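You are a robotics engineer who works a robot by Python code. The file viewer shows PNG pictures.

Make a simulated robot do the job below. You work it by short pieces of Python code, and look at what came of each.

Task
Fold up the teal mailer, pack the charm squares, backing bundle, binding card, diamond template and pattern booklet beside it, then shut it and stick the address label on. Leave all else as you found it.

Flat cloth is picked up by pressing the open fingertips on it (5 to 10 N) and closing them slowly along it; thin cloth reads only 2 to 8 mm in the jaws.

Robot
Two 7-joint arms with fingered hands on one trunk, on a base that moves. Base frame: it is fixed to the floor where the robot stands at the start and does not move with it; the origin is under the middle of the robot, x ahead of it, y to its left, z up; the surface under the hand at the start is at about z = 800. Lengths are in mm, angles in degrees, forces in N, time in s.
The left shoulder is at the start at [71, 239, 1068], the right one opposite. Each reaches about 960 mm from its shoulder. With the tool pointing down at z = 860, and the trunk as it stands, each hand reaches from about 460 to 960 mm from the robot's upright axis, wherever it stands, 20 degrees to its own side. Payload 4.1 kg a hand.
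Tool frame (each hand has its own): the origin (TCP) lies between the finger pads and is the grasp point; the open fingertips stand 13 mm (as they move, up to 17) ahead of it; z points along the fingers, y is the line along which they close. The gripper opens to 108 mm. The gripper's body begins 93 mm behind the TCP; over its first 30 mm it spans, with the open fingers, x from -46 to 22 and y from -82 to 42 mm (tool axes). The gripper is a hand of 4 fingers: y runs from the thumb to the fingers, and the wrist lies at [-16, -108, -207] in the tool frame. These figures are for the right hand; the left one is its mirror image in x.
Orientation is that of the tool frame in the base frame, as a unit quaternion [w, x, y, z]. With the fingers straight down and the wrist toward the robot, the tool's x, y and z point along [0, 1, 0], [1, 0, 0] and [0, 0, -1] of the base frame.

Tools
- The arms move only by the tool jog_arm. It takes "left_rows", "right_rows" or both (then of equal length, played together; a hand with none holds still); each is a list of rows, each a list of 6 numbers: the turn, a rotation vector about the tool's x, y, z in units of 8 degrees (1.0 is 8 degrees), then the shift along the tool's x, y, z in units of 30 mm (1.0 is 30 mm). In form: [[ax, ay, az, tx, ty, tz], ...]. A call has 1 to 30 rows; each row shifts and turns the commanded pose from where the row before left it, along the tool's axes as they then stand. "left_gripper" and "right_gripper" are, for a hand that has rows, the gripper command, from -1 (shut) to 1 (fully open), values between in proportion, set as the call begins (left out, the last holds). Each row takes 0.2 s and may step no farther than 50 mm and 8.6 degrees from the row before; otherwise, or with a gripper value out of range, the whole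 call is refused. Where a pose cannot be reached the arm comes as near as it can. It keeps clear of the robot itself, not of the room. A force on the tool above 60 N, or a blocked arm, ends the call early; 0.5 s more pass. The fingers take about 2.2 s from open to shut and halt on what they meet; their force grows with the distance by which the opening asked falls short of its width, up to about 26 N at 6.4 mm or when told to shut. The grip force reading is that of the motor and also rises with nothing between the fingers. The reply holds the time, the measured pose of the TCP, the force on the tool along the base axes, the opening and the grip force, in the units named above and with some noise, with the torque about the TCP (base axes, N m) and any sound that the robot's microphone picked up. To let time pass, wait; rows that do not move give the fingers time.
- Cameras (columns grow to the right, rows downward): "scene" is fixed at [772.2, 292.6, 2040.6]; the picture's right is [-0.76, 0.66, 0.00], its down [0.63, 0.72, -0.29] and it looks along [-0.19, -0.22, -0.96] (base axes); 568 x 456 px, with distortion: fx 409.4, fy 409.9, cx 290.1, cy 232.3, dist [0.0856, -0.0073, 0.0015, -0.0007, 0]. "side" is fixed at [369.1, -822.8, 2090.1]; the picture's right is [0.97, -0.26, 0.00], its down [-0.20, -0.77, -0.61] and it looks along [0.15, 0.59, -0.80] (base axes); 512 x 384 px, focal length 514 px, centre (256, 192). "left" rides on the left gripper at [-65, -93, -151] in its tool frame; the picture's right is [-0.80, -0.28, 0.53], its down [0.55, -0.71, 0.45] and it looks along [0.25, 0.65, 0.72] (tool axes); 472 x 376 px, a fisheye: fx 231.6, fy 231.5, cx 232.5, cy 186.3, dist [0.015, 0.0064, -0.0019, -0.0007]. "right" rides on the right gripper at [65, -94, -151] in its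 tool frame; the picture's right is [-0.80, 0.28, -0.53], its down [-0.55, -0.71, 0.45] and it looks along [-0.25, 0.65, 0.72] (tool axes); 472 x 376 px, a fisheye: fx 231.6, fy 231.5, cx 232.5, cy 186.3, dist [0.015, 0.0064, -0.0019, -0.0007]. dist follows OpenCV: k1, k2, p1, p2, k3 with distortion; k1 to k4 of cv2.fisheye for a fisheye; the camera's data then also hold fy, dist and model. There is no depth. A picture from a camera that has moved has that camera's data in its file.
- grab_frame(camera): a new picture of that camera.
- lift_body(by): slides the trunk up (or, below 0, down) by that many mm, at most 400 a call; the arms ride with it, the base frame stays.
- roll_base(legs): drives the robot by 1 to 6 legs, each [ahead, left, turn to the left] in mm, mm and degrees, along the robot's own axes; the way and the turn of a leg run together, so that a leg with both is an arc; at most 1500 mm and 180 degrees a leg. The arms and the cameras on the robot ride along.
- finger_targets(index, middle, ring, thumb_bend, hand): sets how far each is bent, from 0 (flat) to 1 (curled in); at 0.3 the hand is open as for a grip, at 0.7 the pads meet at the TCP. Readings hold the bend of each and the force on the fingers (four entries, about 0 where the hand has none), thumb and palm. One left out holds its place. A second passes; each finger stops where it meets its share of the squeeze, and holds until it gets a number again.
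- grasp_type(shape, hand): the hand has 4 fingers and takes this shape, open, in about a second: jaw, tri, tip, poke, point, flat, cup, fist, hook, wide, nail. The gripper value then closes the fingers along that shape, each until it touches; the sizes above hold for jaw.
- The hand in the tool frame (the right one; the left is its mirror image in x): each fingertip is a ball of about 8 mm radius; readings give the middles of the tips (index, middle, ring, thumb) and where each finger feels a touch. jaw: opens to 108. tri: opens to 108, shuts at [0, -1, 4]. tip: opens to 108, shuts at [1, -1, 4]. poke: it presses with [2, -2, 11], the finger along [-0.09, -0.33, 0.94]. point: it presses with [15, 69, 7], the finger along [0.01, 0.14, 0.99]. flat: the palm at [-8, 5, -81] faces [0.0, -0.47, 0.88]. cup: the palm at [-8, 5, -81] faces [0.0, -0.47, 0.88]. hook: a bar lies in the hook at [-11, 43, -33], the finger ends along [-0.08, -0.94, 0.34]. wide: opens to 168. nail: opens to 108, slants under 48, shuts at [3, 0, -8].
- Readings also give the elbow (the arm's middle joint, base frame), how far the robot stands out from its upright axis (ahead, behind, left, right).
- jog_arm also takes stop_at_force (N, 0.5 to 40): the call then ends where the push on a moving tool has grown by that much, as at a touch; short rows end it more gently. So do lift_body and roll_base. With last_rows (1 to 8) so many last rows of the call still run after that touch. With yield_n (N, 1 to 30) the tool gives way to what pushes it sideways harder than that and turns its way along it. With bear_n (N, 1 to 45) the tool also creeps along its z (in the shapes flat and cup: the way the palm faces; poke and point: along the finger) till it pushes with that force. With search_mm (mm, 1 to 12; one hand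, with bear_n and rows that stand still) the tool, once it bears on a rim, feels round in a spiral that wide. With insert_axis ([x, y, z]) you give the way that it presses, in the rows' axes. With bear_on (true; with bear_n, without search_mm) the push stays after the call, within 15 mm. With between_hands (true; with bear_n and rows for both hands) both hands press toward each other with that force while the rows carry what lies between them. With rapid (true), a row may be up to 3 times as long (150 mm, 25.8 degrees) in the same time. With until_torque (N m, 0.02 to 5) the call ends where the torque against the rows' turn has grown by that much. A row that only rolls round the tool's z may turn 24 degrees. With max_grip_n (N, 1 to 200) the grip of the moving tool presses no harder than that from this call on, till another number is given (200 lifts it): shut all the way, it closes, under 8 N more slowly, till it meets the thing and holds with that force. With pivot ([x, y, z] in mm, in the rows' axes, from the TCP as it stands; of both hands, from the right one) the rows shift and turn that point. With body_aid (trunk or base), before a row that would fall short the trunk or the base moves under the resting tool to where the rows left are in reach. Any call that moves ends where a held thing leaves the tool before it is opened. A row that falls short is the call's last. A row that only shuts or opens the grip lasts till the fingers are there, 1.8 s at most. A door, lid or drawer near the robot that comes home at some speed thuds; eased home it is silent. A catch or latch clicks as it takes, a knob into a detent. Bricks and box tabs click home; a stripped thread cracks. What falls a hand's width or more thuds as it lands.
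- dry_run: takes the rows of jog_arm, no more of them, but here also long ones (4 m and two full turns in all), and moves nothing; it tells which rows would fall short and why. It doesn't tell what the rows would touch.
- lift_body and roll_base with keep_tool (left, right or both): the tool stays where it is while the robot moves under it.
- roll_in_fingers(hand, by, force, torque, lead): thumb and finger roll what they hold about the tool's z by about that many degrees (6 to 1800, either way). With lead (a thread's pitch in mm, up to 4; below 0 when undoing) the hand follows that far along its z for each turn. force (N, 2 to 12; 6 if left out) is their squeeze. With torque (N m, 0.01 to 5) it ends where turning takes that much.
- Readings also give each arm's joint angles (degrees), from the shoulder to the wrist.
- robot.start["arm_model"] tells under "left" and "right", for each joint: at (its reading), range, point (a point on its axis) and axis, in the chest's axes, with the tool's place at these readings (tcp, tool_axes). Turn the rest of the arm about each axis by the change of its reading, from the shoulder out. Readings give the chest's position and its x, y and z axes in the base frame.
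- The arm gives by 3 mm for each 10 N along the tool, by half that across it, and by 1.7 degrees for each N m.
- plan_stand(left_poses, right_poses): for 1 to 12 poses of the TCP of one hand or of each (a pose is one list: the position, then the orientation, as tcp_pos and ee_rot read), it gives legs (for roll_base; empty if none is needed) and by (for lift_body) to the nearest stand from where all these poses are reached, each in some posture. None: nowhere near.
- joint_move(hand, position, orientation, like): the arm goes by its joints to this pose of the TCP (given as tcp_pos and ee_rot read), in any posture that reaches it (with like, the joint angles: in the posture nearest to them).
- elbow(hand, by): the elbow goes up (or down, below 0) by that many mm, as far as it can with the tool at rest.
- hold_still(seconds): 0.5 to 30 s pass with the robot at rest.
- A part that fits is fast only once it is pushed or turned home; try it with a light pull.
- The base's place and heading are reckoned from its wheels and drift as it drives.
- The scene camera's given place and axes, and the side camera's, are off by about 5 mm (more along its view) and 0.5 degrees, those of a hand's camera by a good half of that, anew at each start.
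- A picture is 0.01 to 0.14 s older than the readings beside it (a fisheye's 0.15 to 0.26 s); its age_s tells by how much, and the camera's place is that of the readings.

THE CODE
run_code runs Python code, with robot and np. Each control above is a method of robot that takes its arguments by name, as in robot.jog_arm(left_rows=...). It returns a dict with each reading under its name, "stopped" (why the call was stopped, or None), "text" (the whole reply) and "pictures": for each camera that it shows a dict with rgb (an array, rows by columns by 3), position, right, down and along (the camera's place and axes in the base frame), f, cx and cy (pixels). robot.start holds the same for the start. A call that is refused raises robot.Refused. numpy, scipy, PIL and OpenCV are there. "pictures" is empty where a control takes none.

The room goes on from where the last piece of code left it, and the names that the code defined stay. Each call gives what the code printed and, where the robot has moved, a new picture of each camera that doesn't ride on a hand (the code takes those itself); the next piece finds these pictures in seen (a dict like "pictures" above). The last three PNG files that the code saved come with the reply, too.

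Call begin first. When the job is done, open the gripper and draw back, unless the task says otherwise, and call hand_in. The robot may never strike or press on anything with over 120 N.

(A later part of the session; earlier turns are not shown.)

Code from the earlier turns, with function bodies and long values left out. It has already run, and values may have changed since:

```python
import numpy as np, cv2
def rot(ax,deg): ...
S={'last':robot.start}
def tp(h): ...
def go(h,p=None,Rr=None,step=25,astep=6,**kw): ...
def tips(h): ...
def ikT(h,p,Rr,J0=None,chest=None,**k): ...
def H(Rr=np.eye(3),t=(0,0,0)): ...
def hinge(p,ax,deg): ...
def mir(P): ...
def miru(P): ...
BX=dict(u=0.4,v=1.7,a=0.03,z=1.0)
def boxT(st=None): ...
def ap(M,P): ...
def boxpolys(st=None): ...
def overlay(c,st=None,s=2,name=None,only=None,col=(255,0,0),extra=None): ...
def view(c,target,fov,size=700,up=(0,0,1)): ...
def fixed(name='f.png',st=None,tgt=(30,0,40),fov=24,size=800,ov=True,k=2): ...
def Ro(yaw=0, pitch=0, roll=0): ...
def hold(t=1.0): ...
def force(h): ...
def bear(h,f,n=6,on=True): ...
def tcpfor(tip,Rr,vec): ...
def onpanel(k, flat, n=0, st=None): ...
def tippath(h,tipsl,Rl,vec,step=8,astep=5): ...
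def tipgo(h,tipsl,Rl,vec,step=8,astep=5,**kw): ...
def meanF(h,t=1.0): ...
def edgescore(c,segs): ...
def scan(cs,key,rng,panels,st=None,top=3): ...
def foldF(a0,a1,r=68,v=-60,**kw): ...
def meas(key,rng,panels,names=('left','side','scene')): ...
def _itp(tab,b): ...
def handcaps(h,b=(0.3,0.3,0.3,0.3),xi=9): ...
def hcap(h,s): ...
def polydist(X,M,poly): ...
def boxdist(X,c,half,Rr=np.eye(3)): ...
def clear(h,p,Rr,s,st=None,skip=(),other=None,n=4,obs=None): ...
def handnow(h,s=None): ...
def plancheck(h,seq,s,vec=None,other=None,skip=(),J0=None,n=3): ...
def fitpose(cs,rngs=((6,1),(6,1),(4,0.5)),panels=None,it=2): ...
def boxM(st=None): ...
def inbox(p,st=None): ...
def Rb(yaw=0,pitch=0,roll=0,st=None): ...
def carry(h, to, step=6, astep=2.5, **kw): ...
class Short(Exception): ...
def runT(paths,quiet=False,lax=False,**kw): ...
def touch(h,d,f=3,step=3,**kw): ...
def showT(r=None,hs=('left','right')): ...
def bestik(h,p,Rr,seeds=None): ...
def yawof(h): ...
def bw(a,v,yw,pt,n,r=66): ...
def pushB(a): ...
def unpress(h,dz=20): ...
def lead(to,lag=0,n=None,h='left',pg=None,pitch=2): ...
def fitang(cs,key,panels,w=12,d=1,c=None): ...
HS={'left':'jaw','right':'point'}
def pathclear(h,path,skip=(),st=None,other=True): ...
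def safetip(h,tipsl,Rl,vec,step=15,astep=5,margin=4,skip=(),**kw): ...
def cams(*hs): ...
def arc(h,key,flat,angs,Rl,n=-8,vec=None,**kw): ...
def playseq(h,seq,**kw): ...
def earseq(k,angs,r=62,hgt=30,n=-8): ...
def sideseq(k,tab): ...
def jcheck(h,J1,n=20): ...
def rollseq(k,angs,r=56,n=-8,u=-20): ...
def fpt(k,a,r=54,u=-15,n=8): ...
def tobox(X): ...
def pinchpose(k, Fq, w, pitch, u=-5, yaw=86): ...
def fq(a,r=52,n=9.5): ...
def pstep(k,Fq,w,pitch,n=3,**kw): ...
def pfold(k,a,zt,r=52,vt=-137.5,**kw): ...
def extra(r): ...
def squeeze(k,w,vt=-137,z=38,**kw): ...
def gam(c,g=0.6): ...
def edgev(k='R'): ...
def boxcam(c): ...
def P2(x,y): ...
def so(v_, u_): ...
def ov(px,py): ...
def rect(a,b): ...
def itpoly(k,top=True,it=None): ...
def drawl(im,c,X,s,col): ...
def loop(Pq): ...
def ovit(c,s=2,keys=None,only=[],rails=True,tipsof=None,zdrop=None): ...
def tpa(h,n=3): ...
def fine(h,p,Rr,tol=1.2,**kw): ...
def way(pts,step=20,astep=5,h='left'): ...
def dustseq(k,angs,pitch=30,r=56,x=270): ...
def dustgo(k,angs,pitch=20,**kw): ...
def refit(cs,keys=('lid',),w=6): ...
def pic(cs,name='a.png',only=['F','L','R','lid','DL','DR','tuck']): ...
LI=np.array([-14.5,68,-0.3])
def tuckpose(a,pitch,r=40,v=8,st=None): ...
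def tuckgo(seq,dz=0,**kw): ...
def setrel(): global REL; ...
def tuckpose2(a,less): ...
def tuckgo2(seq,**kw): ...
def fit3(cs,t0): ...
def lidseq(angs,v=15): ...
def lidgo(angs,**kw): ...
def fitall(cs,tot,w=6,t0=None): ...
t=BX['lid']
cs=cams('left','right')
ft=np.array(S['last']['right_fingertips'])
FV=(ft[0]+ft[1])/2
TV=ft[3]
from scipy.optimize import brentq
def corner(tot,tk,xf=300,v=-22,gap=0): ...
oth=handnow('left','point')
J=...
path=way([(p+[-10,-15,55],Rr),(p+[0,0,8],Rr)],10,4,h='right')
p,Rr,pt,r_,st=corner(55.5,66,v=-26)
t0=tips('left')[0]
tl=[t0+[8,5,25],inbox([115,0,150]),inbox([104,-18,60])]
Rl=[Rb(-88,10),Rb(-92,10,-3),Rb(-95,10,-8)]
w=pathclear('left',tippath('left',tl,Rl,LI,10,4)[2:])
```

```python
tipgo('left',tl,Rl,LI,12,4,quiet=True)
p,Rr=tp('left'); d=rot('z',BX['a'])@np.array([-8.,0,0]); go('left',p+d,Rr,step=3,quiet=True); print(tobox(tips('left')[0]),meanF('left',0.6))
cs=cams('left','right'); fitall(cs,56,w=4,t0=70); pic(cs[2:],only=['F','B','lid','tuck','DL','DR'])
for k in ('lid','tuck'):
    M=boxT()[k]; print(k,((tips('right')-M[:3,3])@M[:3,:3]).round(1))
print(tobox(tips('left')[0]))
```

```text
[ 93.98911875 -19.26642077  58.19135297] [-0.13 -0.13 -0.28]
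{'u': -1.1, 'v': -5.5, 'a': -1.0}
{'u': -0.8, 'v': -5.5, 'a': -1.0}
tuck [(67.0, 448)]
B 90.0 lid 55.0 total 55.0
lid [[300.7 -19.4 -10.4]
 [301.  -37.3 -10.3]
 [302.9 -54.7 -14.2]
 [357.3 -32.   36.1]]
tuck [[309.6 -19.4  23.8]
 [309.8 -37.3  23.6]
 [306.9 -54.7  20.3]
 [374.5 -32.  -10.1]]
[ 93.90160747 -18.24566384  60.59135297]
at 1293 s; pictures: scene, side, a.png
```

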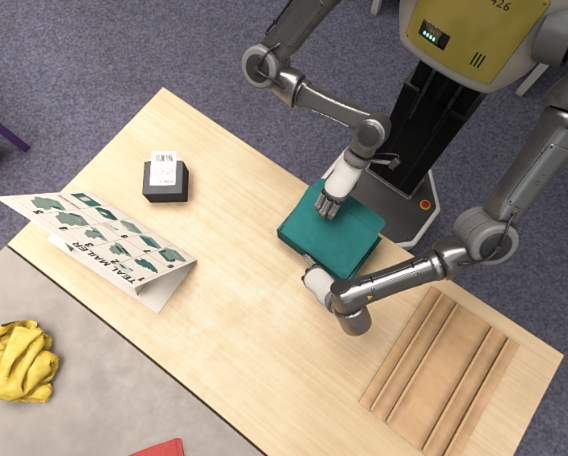

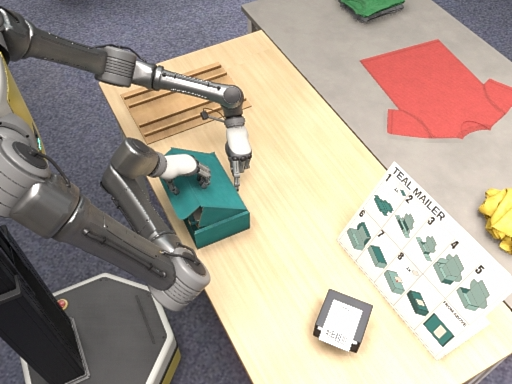

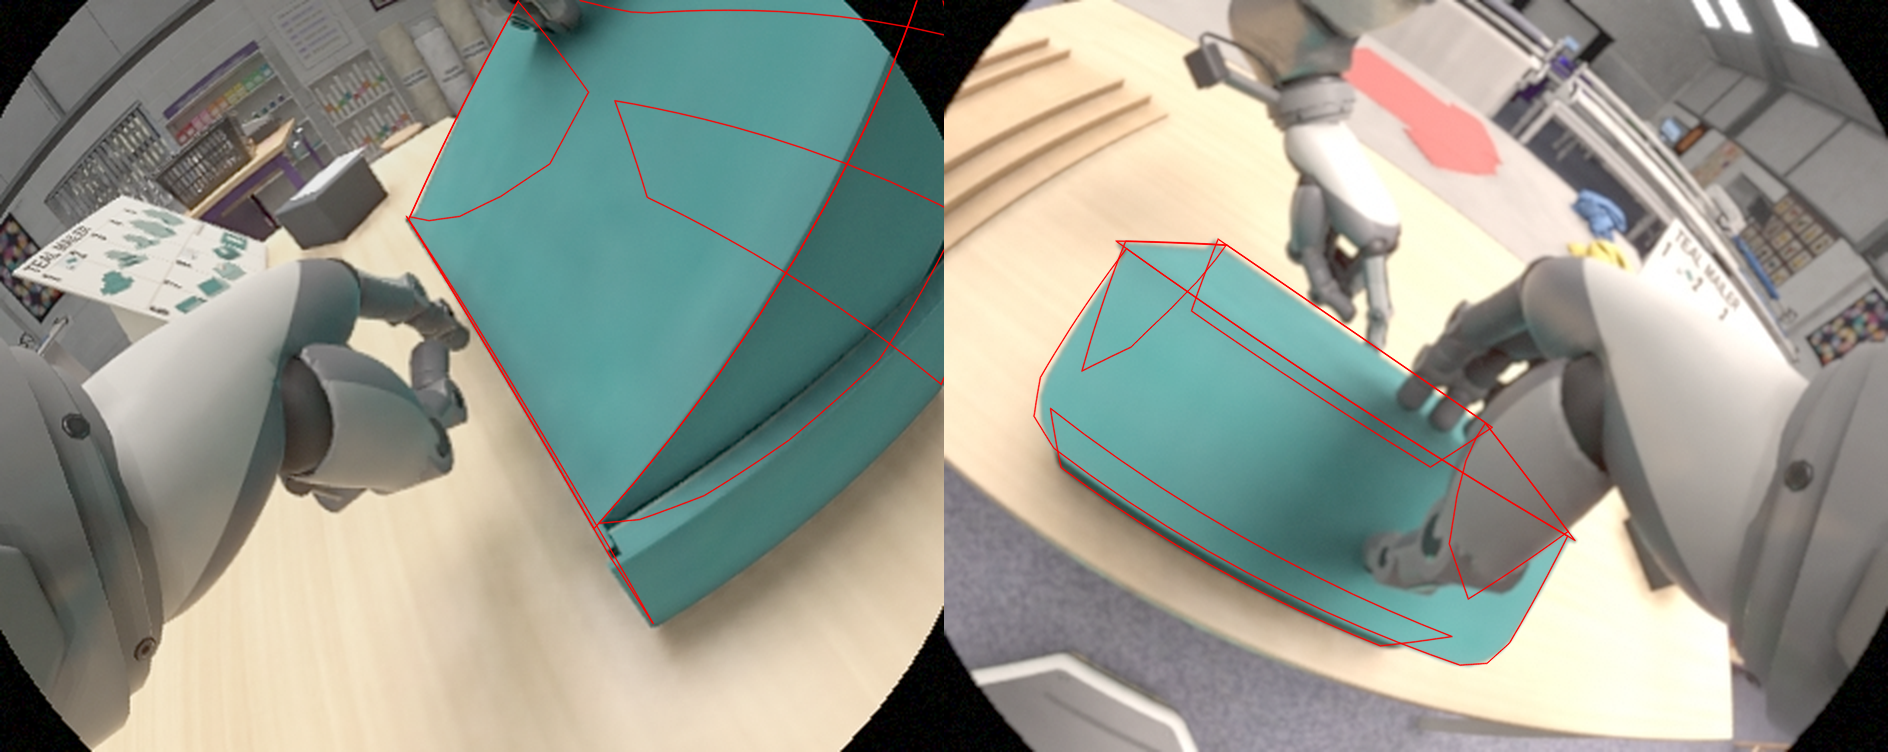

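```python
p,Rr=tp('left'); go('left',p+[-0.5,-10,0],Rr,step=4,quiet=True)
def cornergo(seq,**kw):
    pts=[corner(a,b,v=-26)[:2] for a,b in seq]
    r=runT({'right':way(pts,3,2.5,h='right')},quiet=True,**kw); F=meanF('right',0.6); r2=S['last']
    print(seq[-1],'F',F,'ff',r2['right_finger forces'],'L',force('left').round(1),r2['left_finger forces'][0],np.round(r2['right_joint angles']),extra(r),extra(r2))
def fitlid(cs,tot,tk):
    BX['lid']=tot-(BX['B']-90); BX['tuck']=tk
    fitpose(cs,((4,1),(4,1),(3,0.5)),panels=['base','F','B','L','R'],it=2); fitang(cs,'lid',['lid'],10,0.5); fitang(cs,'tuck',['tuck'],16,1)
    for k in ('lid','tuck'):
        M=boxT()[k]; print(k,((tips('right')-M[:3,3])@M[:3,:3]).round(1)[[0,3]].tolist())
    print('tip',tobox(onpanel('tuck',(406,0))).round(1)); pic(cs[2:],only=['F','lid','tuck'])
cornergo([(55,75),(54.5,83)]); cornergo([(54,90),(54,96)])
cs=cams('left','right'); fitlid(cs,56,95); fixed('b.png',tgt=(-20,-10,100),fov=18,ov=False)
```

```text
(54.5, 83) F [-1.3   0.01  1.31] ff [0.0, 0.0, 0.1, 0.0, 2.0, 0.1] L [ 0.   0.6 -0.6] 0.0 [ 32.  28. -92. 120. -23. -98.  99.] {} {}
(54, 96) F [-2.52  0.52  1.73] ff [0.0, 0.0, 0.0, 0.0, 3.3, 0.0] L [ 1.5 -0.6  0.8] 0.8 [ 31.  28. -97. 114. -35. -97. 104.] {} {}
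{'u': 2.7, 'v': -7.0, 'a': 0.0}
lid [(57.5, 842), (46.5, -305)]
tuck [(89.0, 445), (99.0, -12)]
lid [[301.1, -16.6, -16.8], [340.0, -27.6, 45.8]]
tuck [[313.7, -16.6, 29.6], [377.0, -27.6, -8.2]]
tip [-94.9   0.  111. ]
at 1299 s; pictures: scene, side, a.png, b.png
```

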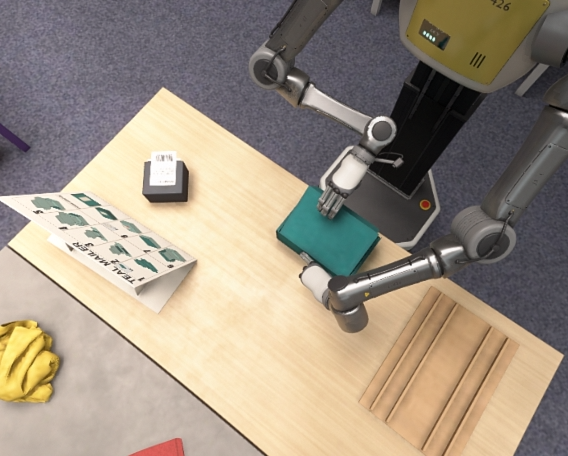

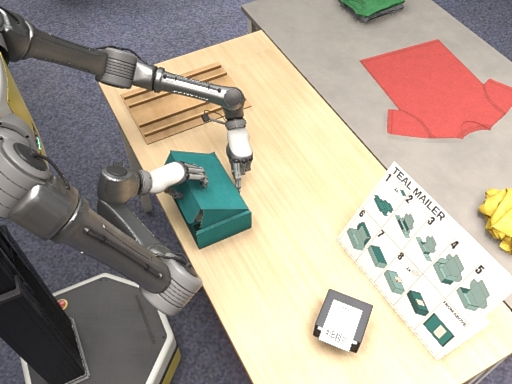

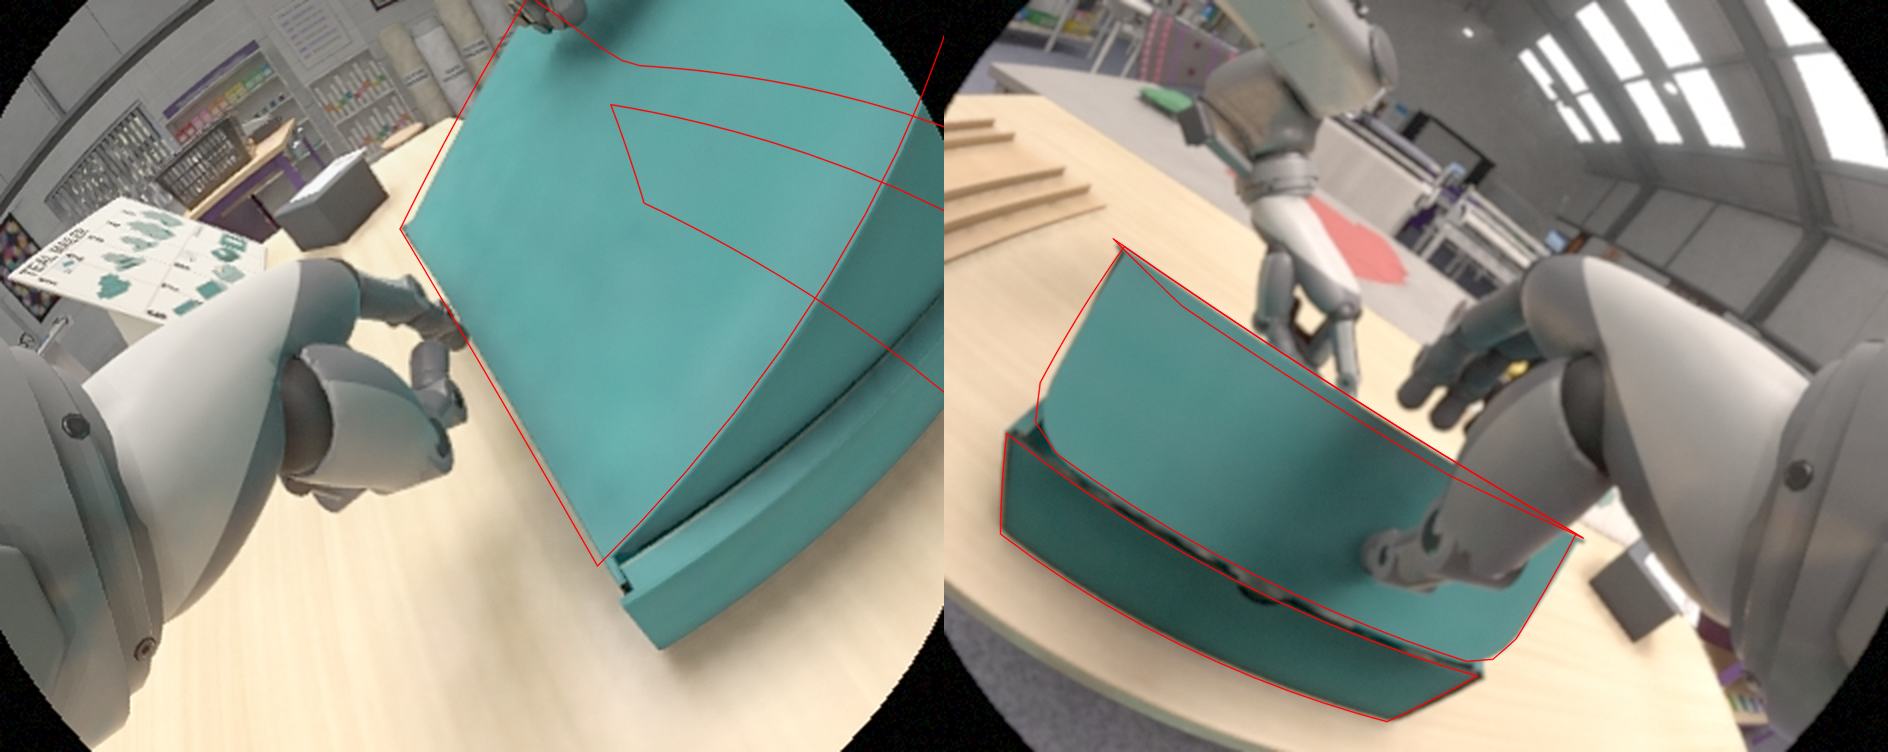

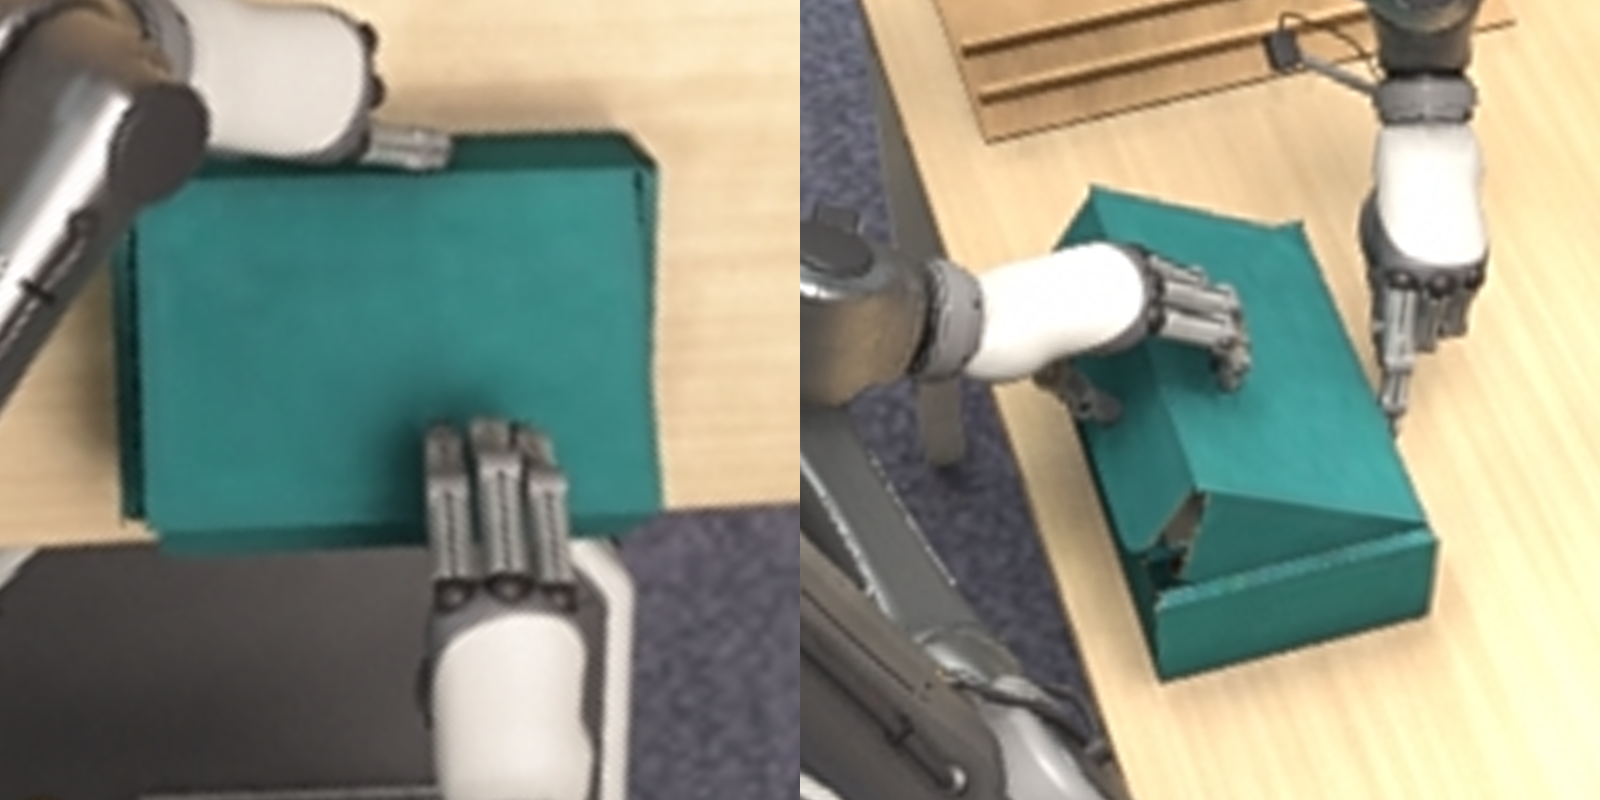

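```python
BX['u']=1.0
M=boxT()['tuck']; p,Rr=tp('right'); TH=((p+Rr@TV)-M[:3,3])@M[:3,:3]; print(TH)
def thumbgo(seq,**kw):
    pts=[]
    for tot,tk,pt in seq:
        Rr=Rb(0,pt); pts.append((ap(boxT({'lid':tot-(BX['B']-90),'tuck':tk})['tuck'],TH)-Rr@TV,Rr))
    r=runT({'right':way(pts,2.5,2.5,h='right')},quiet=True,**kw); F=meanF('right',0.6); r2=S['last']
    print(seq[-1],'F',F,'ff',r2['right_finger forces'],'L',force('left').round(1),r2['left_finger forces'][0],np.round(r2['right_joint angles']),extra(r),extra(r2))
print(np.degrees(np.arccos(-Rr[2,2])))
thumbgo([(58,97,30),(59,105,33)],stop_at_force=8)
cs=cams('left','right'); fitlid(cs,59,104); fixed('b.png',tgt=(-40,-10,100),fov=14,ov=False)
```

```text
[376.03744638 -26.83930319  -7.37395183]
26.264341399131464
(59, 105, 33) F [-3.74 -0.21  1.68] ff [0.1, 0.1, 0.0, 0.0, 3.8, 0.0] L [ 2.3  0.6 -0.6] 2.4 [ 31.  28. -99. 108. -43. -96. 107.] {} {}
{'u': 4.0, 'v': -7.0, 'a': 0.2}
lid [(59.0, 922)]
tuck [(101.0, 466), (88.0, 0), (114.0, -177)]
lid [[296.4, -15.6, -18.8], [329.0, -26.0, 45.9]]
tuck [[319.1, -15.6, 37.5], [376.5, -26.0, -6.8]]
tip [-81.4   0.   99.5]
at 1301 s; pictures: scene, side, a.png, b.png
```

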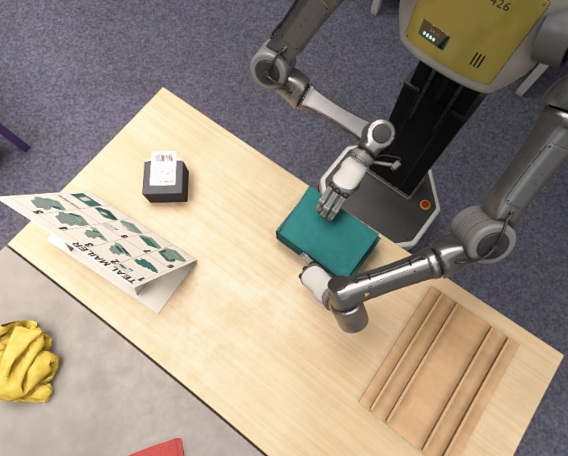

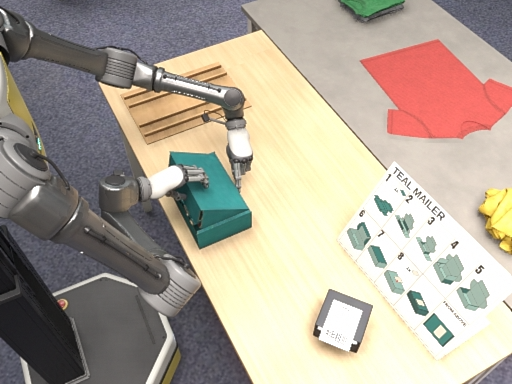

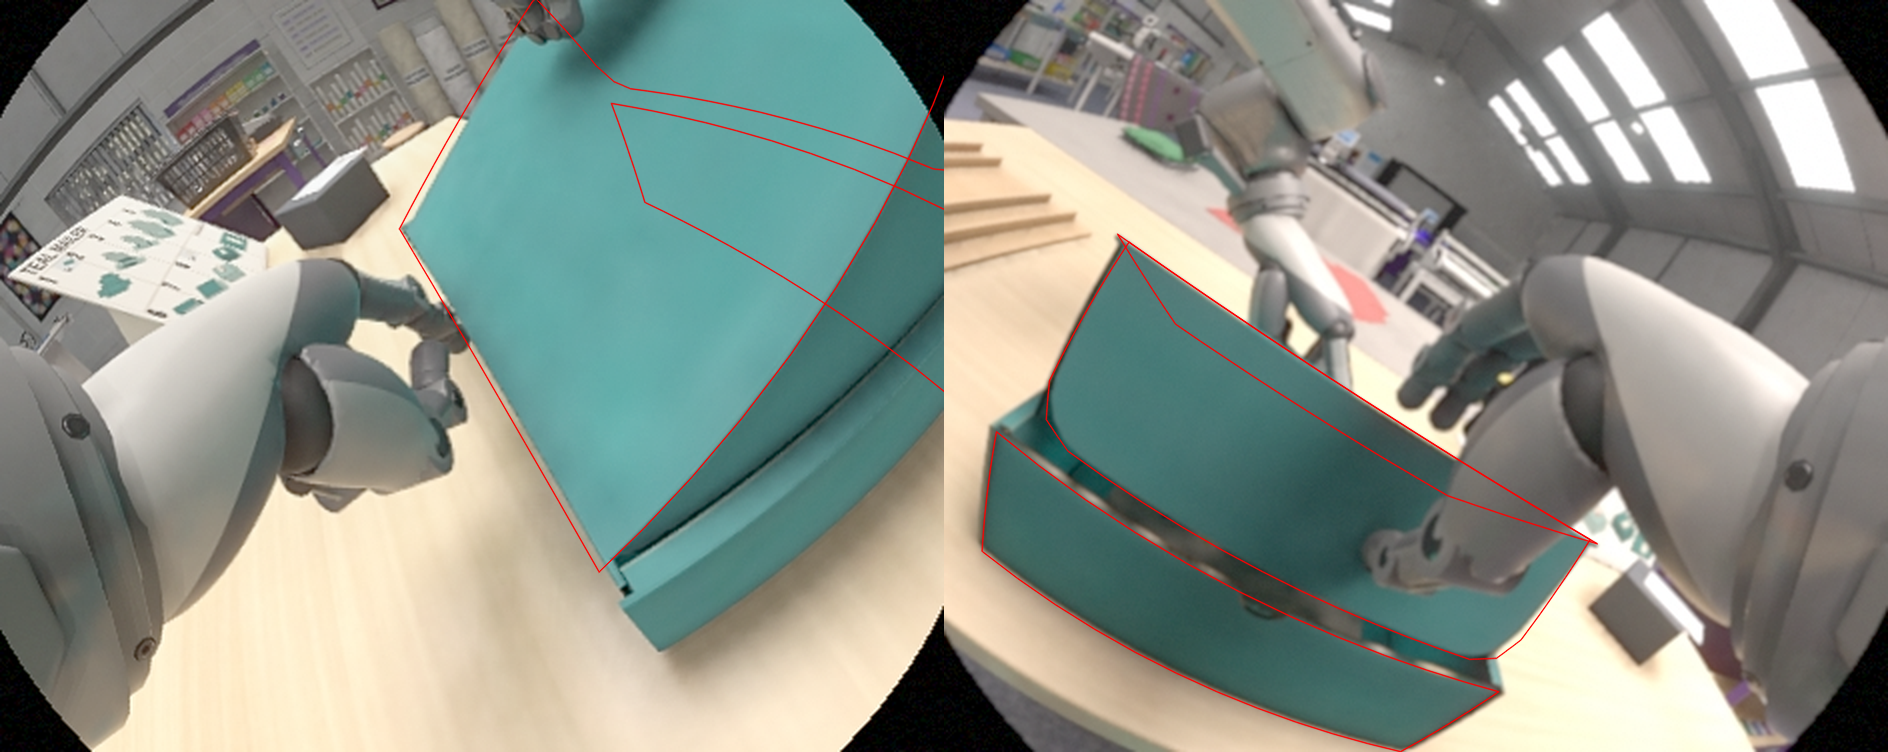

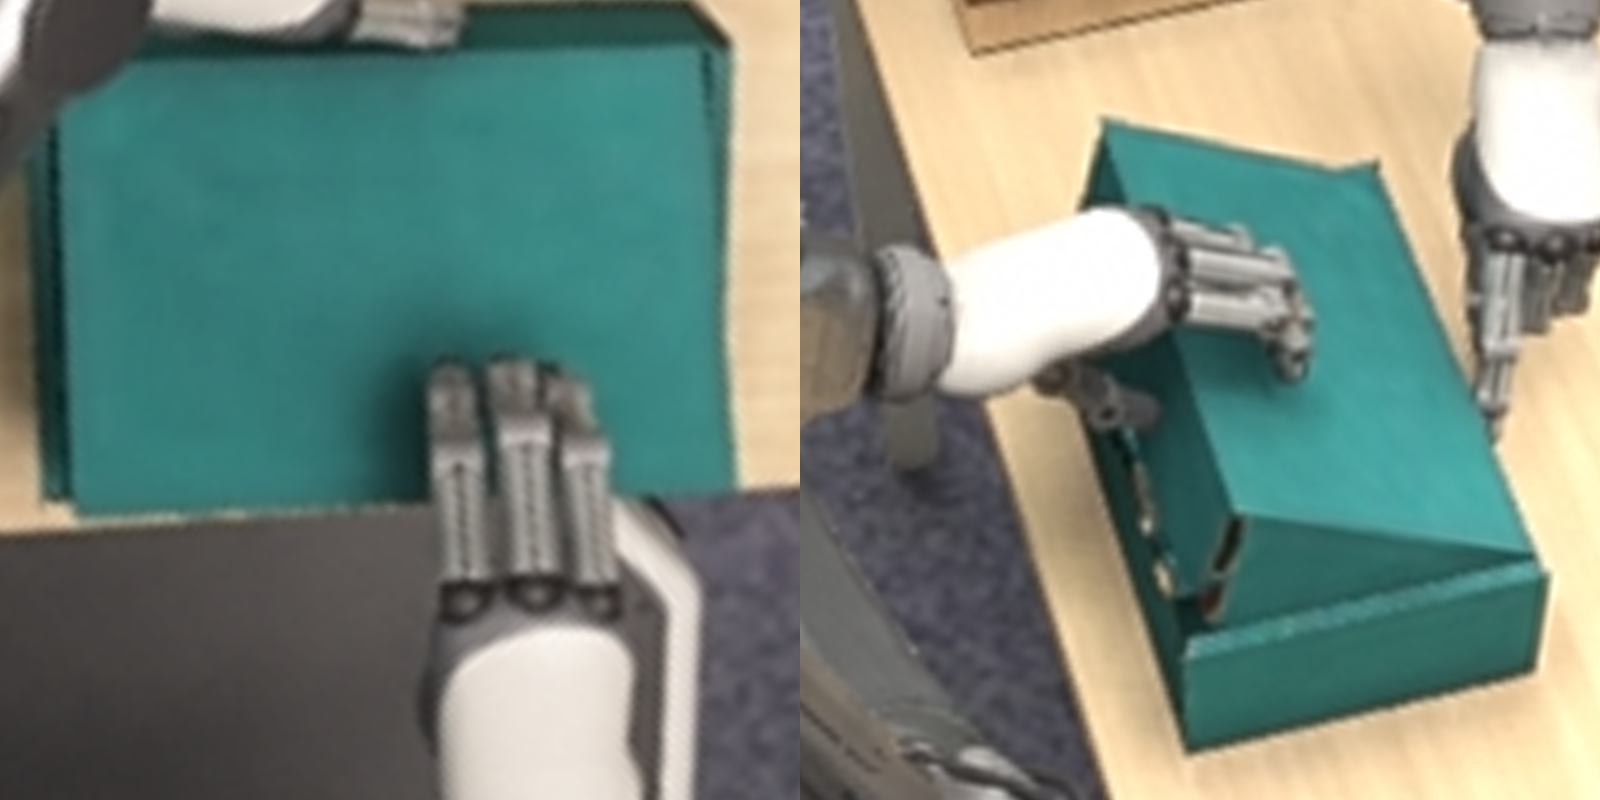

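```python
M=boxT()['tuck']; p,Rr=tp('right'); TH=((p+Rr@TV)-M[:3,3])@M[:3,:3]
thumbgo([(60,106,35),(62,107,37)],stop_at_force=6)
thumbgo([(65,107,39),(68,106,40)],stop_at_force=5,lax=True)
cs=cams('left','right'); fitlid(cs,68,105); fixed('b.png',tgt=(-40,-10,100),fov=14,ov=False)
```

```text
(62, 107, 37) F [-3.73  0.44  2.18] ff [0.1, 0.1, 0.0, 0.0, 3.9, 0.0] L [ 3.1  0.3 -1.7] 3.1 [  30.   27. -101.  104.  -47.  -96.  111.] {} {}
(68, 106, 40) F [-2.29 -0.31  1.07] ff [0.0, 0.0, 0.0, 0.1, 2.2, 0.0] L [ 2.8 -0.4 -0.1] 3.3 [  29.   26. -102.  100.  -51.  -95.  114.] {} {}
{'u': 4.0, 'v': -7.0, 'a': 0.2}
lid [(65.0, 766)]
tuck [(109.0, 202), (106.0, 186), (90.0, 98)]
lid [[291.3, -12.9, -11.1], [323.0, -23.6, 54.5]]
tuck [[333.5, -12.9, 41.1], [385.1, -23.6, -10.2]]
tip [-71.6   0.   80.3]
at 1306 s; pictures: scene, side, a.png, b.png
```

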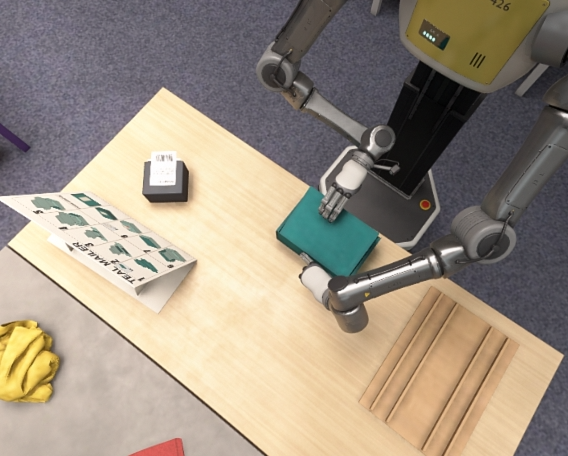

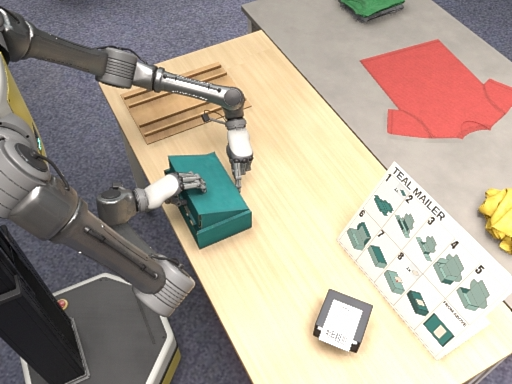

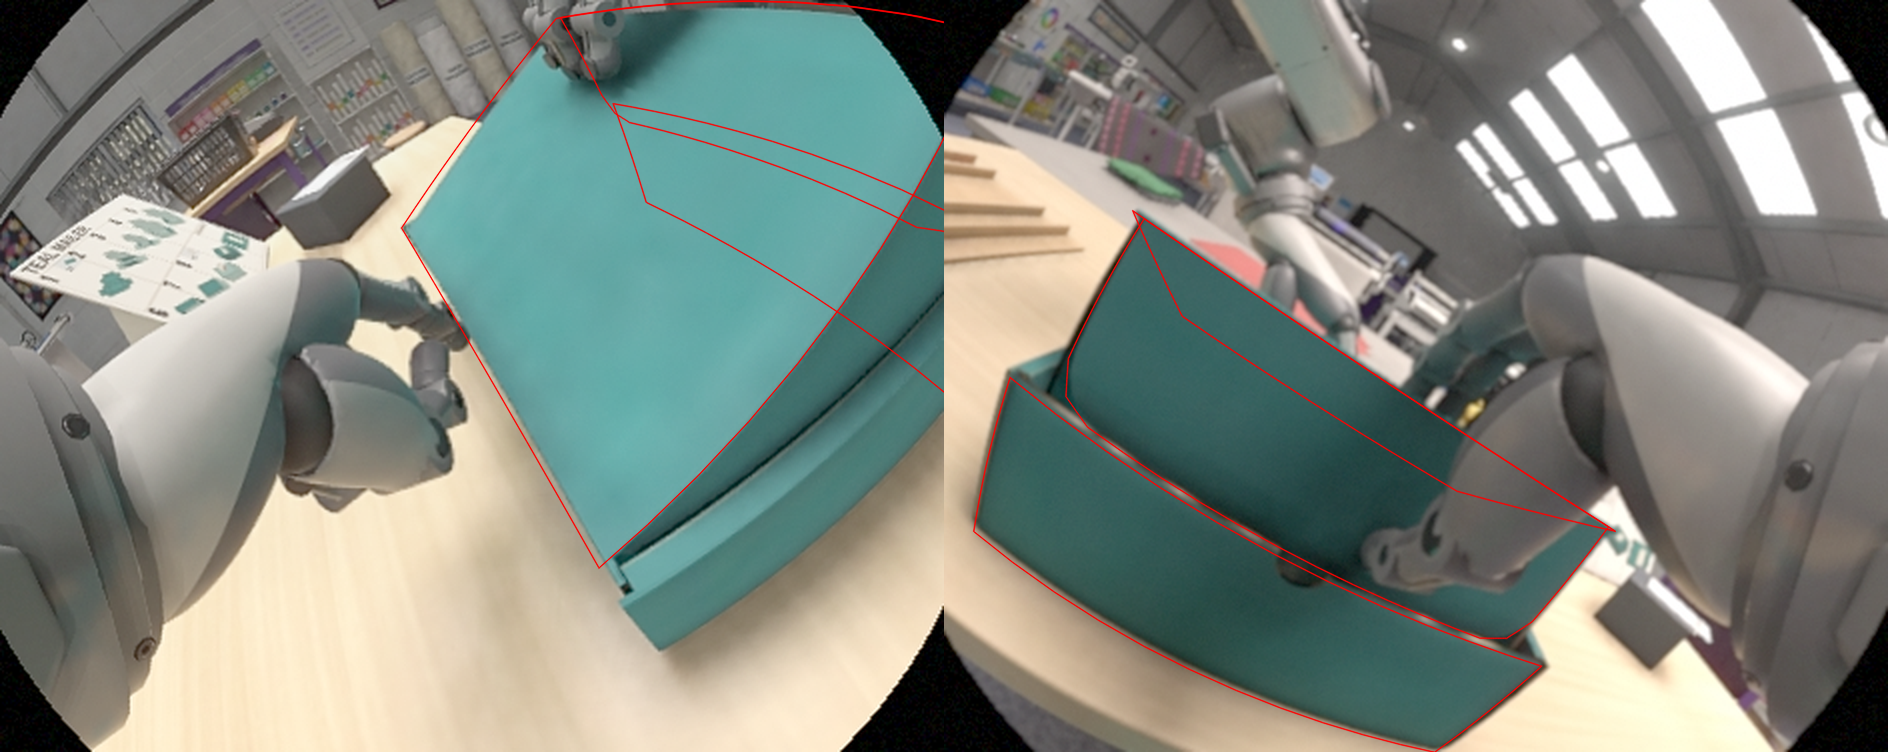

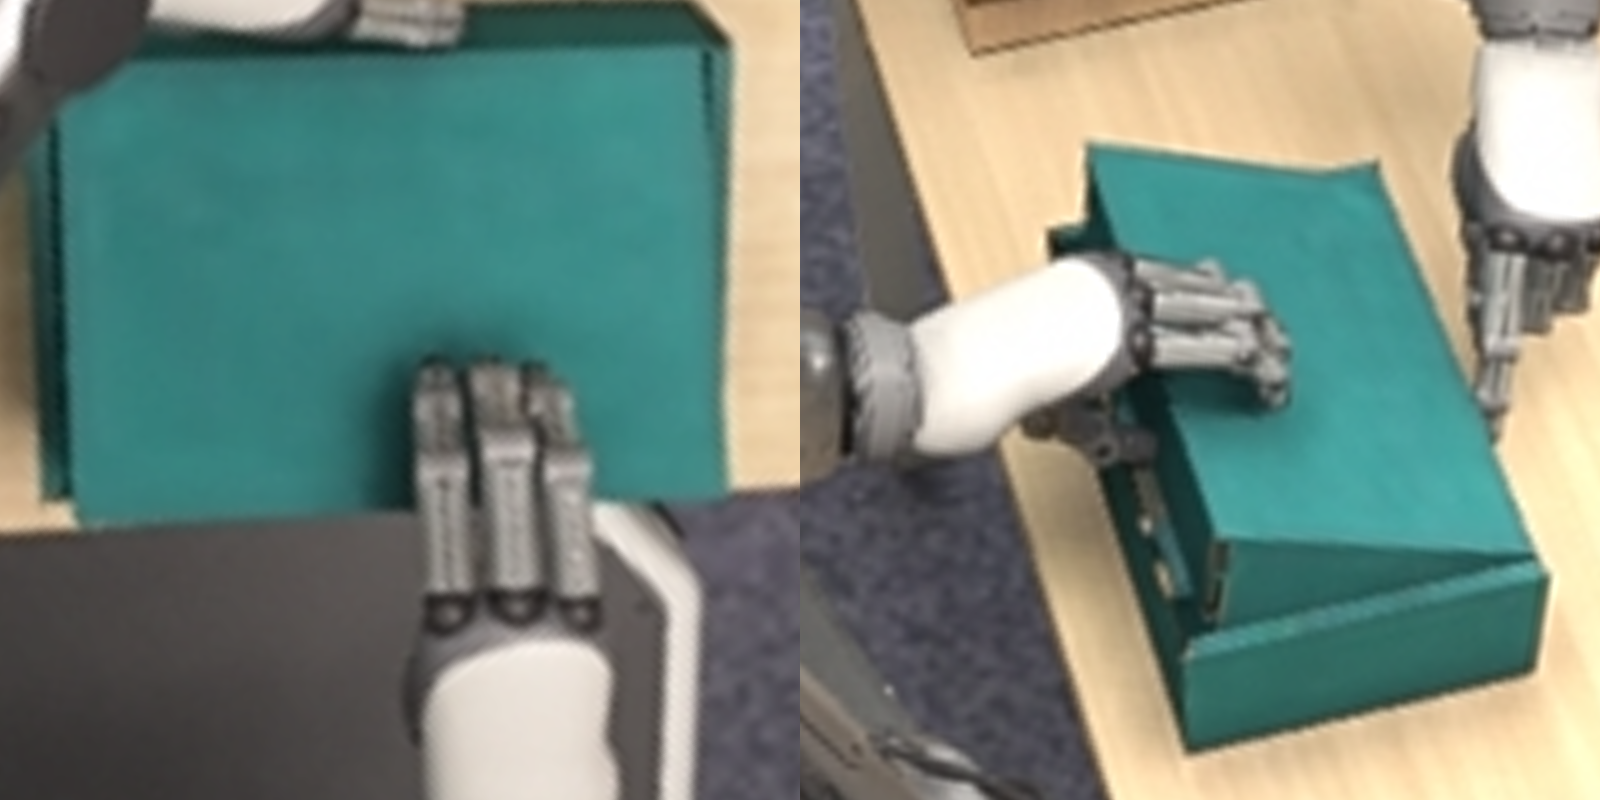

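```python
M=boxT()['lid']; p,Rr=tp('right'); FH=((p+Rr@FV)-M[:3,3])@M[:3,:3]; print(FH); FH[2]=-10
def fingergo(seq,**kw):
    pts=[]
    for tot,pt in seq:
        Rr=Rb(0,pt); pts.append((ap(boxT({'lid':tot-(BX['B']-90)})['lid'],FH)-Rr@FV,Rr))
    print('thumb',[tobox(p+Rr@TV).round().tolist() for p,Rr in pts])
    r=runT({'right':way(pts,2.5,2.5,h='right')},quiet=True,**kw); F=meanF('right',0.6); r2=S['last']
    print(seq[-1],'F',F,'ff',r2['right_finger forces'],'L',force('left').round(1),r2['left_finger forces'][0],np.round(r2['right_joint angles']),extra(r),extra(r2))
fingergo([(67,38),(69,31),(71,22)],stop_at_force=7,lax=True)
cs=cams('left','right'); fitlid(cs,71,101); fixed('b.png',tgt=(-40,-10,100),fov=14,ov=False)
```

```text
[291.42367694 -21.8094727  -10.82696281]
thumb [[-84.0, -24.0, 99.0], [-91.0, -24.0, 103.0], [-98.0, -24.0, 109.0]]
(71, 22) F [1.22 0.35 1.45] ff [0.6, 0.8, 0.0, 0.0, 0.0, 0.0] L [ 0.1 -0.  -0.1] 0.0 [ 30.  28. -98. 111. -33. -93. 106.] {} {}
{'u': 1.0, 'v': -7.5, 'a': -0.3}
lid [(70.0, 1135), (64.0, 41), (61.5, -106)]
tuck [(90.0, 336), (117.0, 33), (99.0, 3)]
lid [[290.1, -12.7, -8.8], [343.6, -26.1, 39.5]]
tuck [[322.2, -12.7, 40.9], [370.5, -26.1, -12.6]]
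tip [-94.8  -0.   71.3]
at 1308 s; pictures: scene, side, a.png, b.png
```

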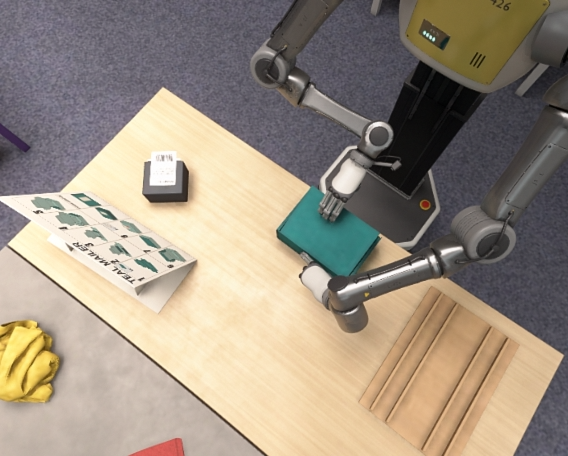

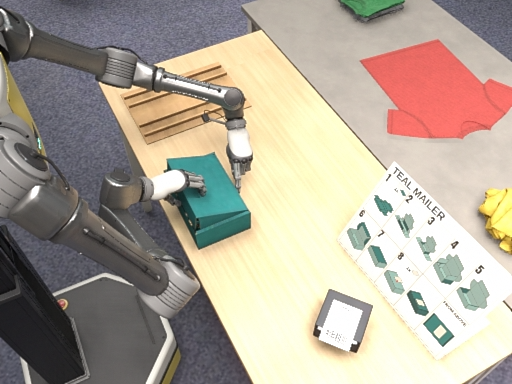

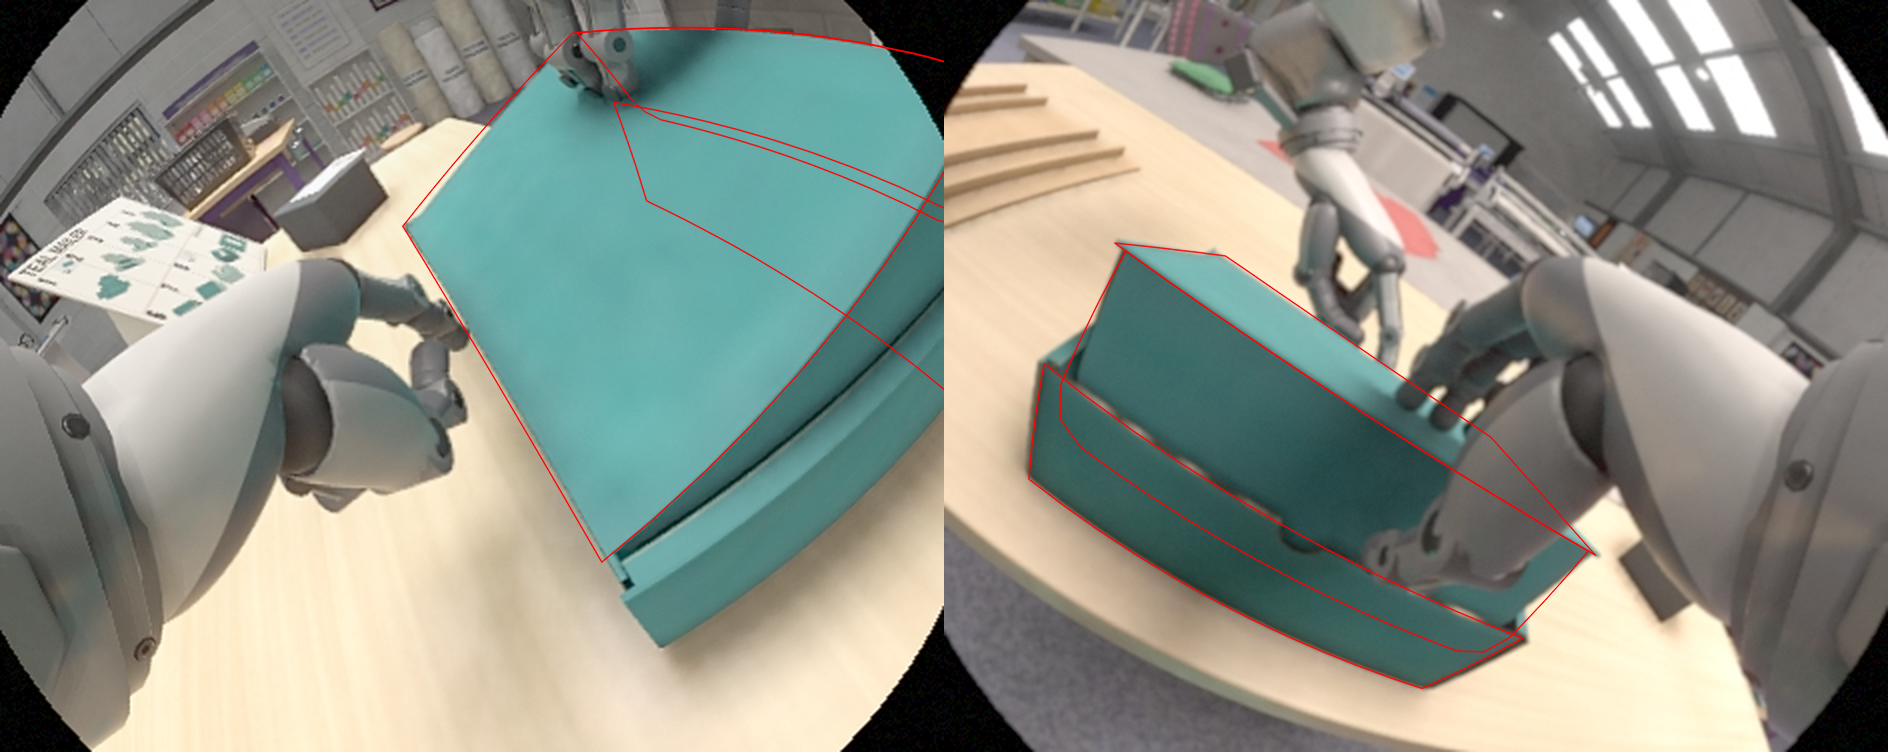

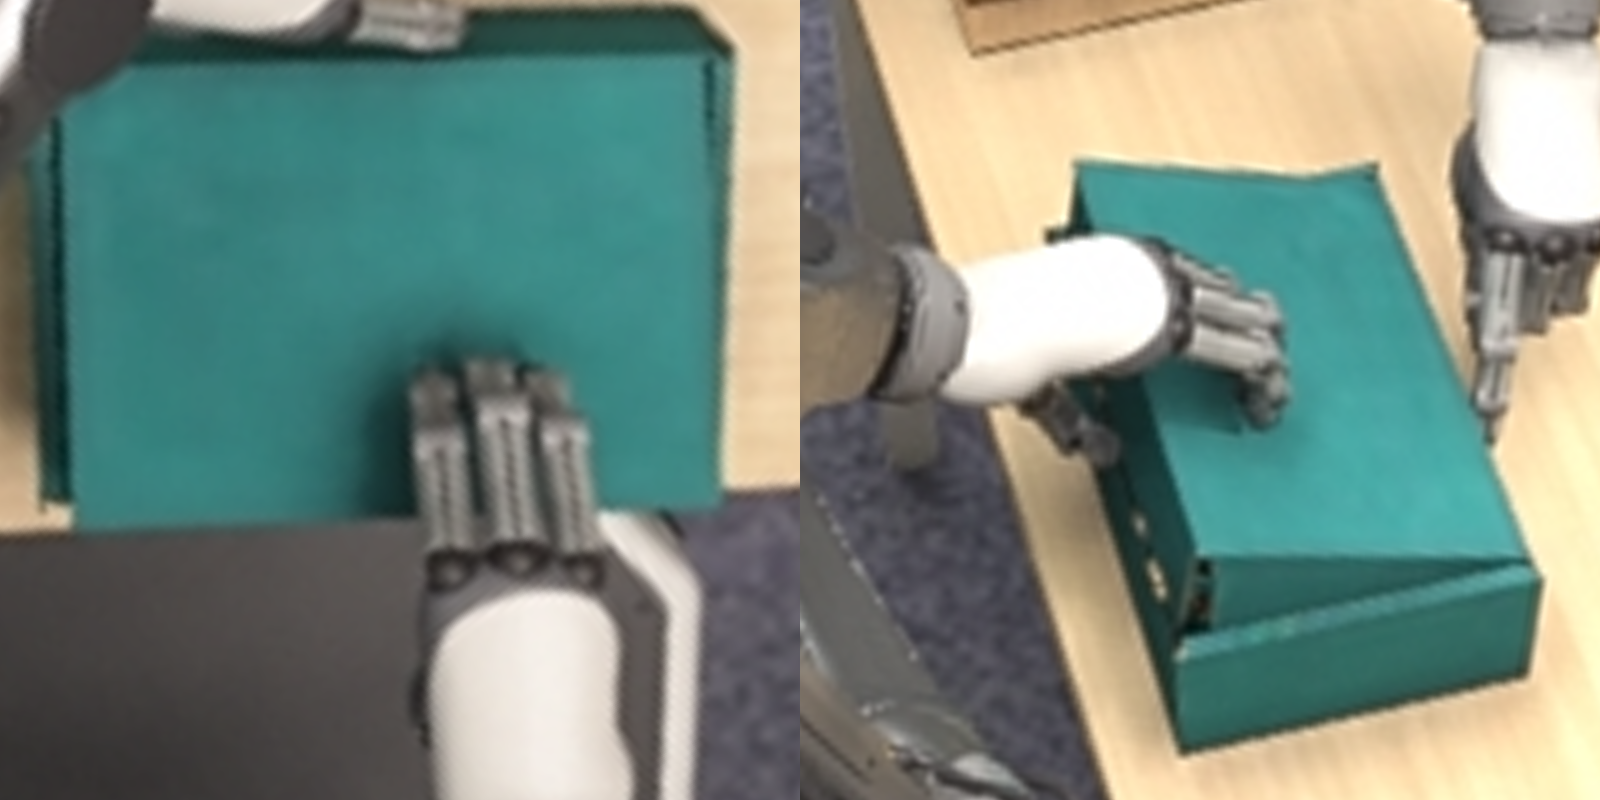

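```python
BX['tuck']=101
fingergo([(75,18),(79,15)],stop_at_force=6,lax=True)
fingergo([(83,13),(86,12)],stop_at_force=6,lax=True)
fingergo([(88,11),(90,10)],stop_at_force=6,lax=True)
cs=cams('left','right'); BX['lid']=90; BX['tuck']=90; fitang(cs,'lid',['lid'],6,0.5); pic(cs[2:],only=[]); fixed('b.png',tgt=(0,-10,70),fov=16,ov=False); print(tobox(tips('right')).round(1))
```

```text
thumb [[-103.0, -24.0, 106.0], [-107.0, -24.0, 101.0]]
(79, 15) F [1.21 0.06 1.81] ff [0.0, 1.7, 0.1, 0.0, 0.0, 0.0] L [0.2 0.5 0.9] 0.1 [ 29.  28. -95. 113. -26. -92. 103.] {} {}
thumb [[-109.0, -24.0, 96.0], [-111.0, -24.0, 90.0]]
(86, 12) F [ 0.26 -0.11  2.96] ff [0.0, 3.0, 0.0, 0.1, 0.0, 0.0] L [-0.6  0.3 -0.1] 0.0 [ 29.  28. -95. 112. -23. -91. 103.] {} {}
thumb [[-112.0, -24.0, 87.0], [-112.0, -24.0, 84.0]]
(90, 10) F [0.05 0.69 1.63] ff [0.1, 1.6, 0.0, 0.1, 0.2, 0.0] L [-0.2 -0.3 -0.1] 0.1 [ 29.  28. -94. 112. -20. -90. 103.] {} {}
lid [(90.5, 228), (88.0, 89), (93.0, 86)]
[[ -41.9  -10.9   95.1]
 [ -41.9  -29.8   93.7]
 [ -41.1  -46.7   99.5]
 [-113.1  -23.7   83.8]]
at 1315 s; pictures: scene, side, a.png, b.png
```

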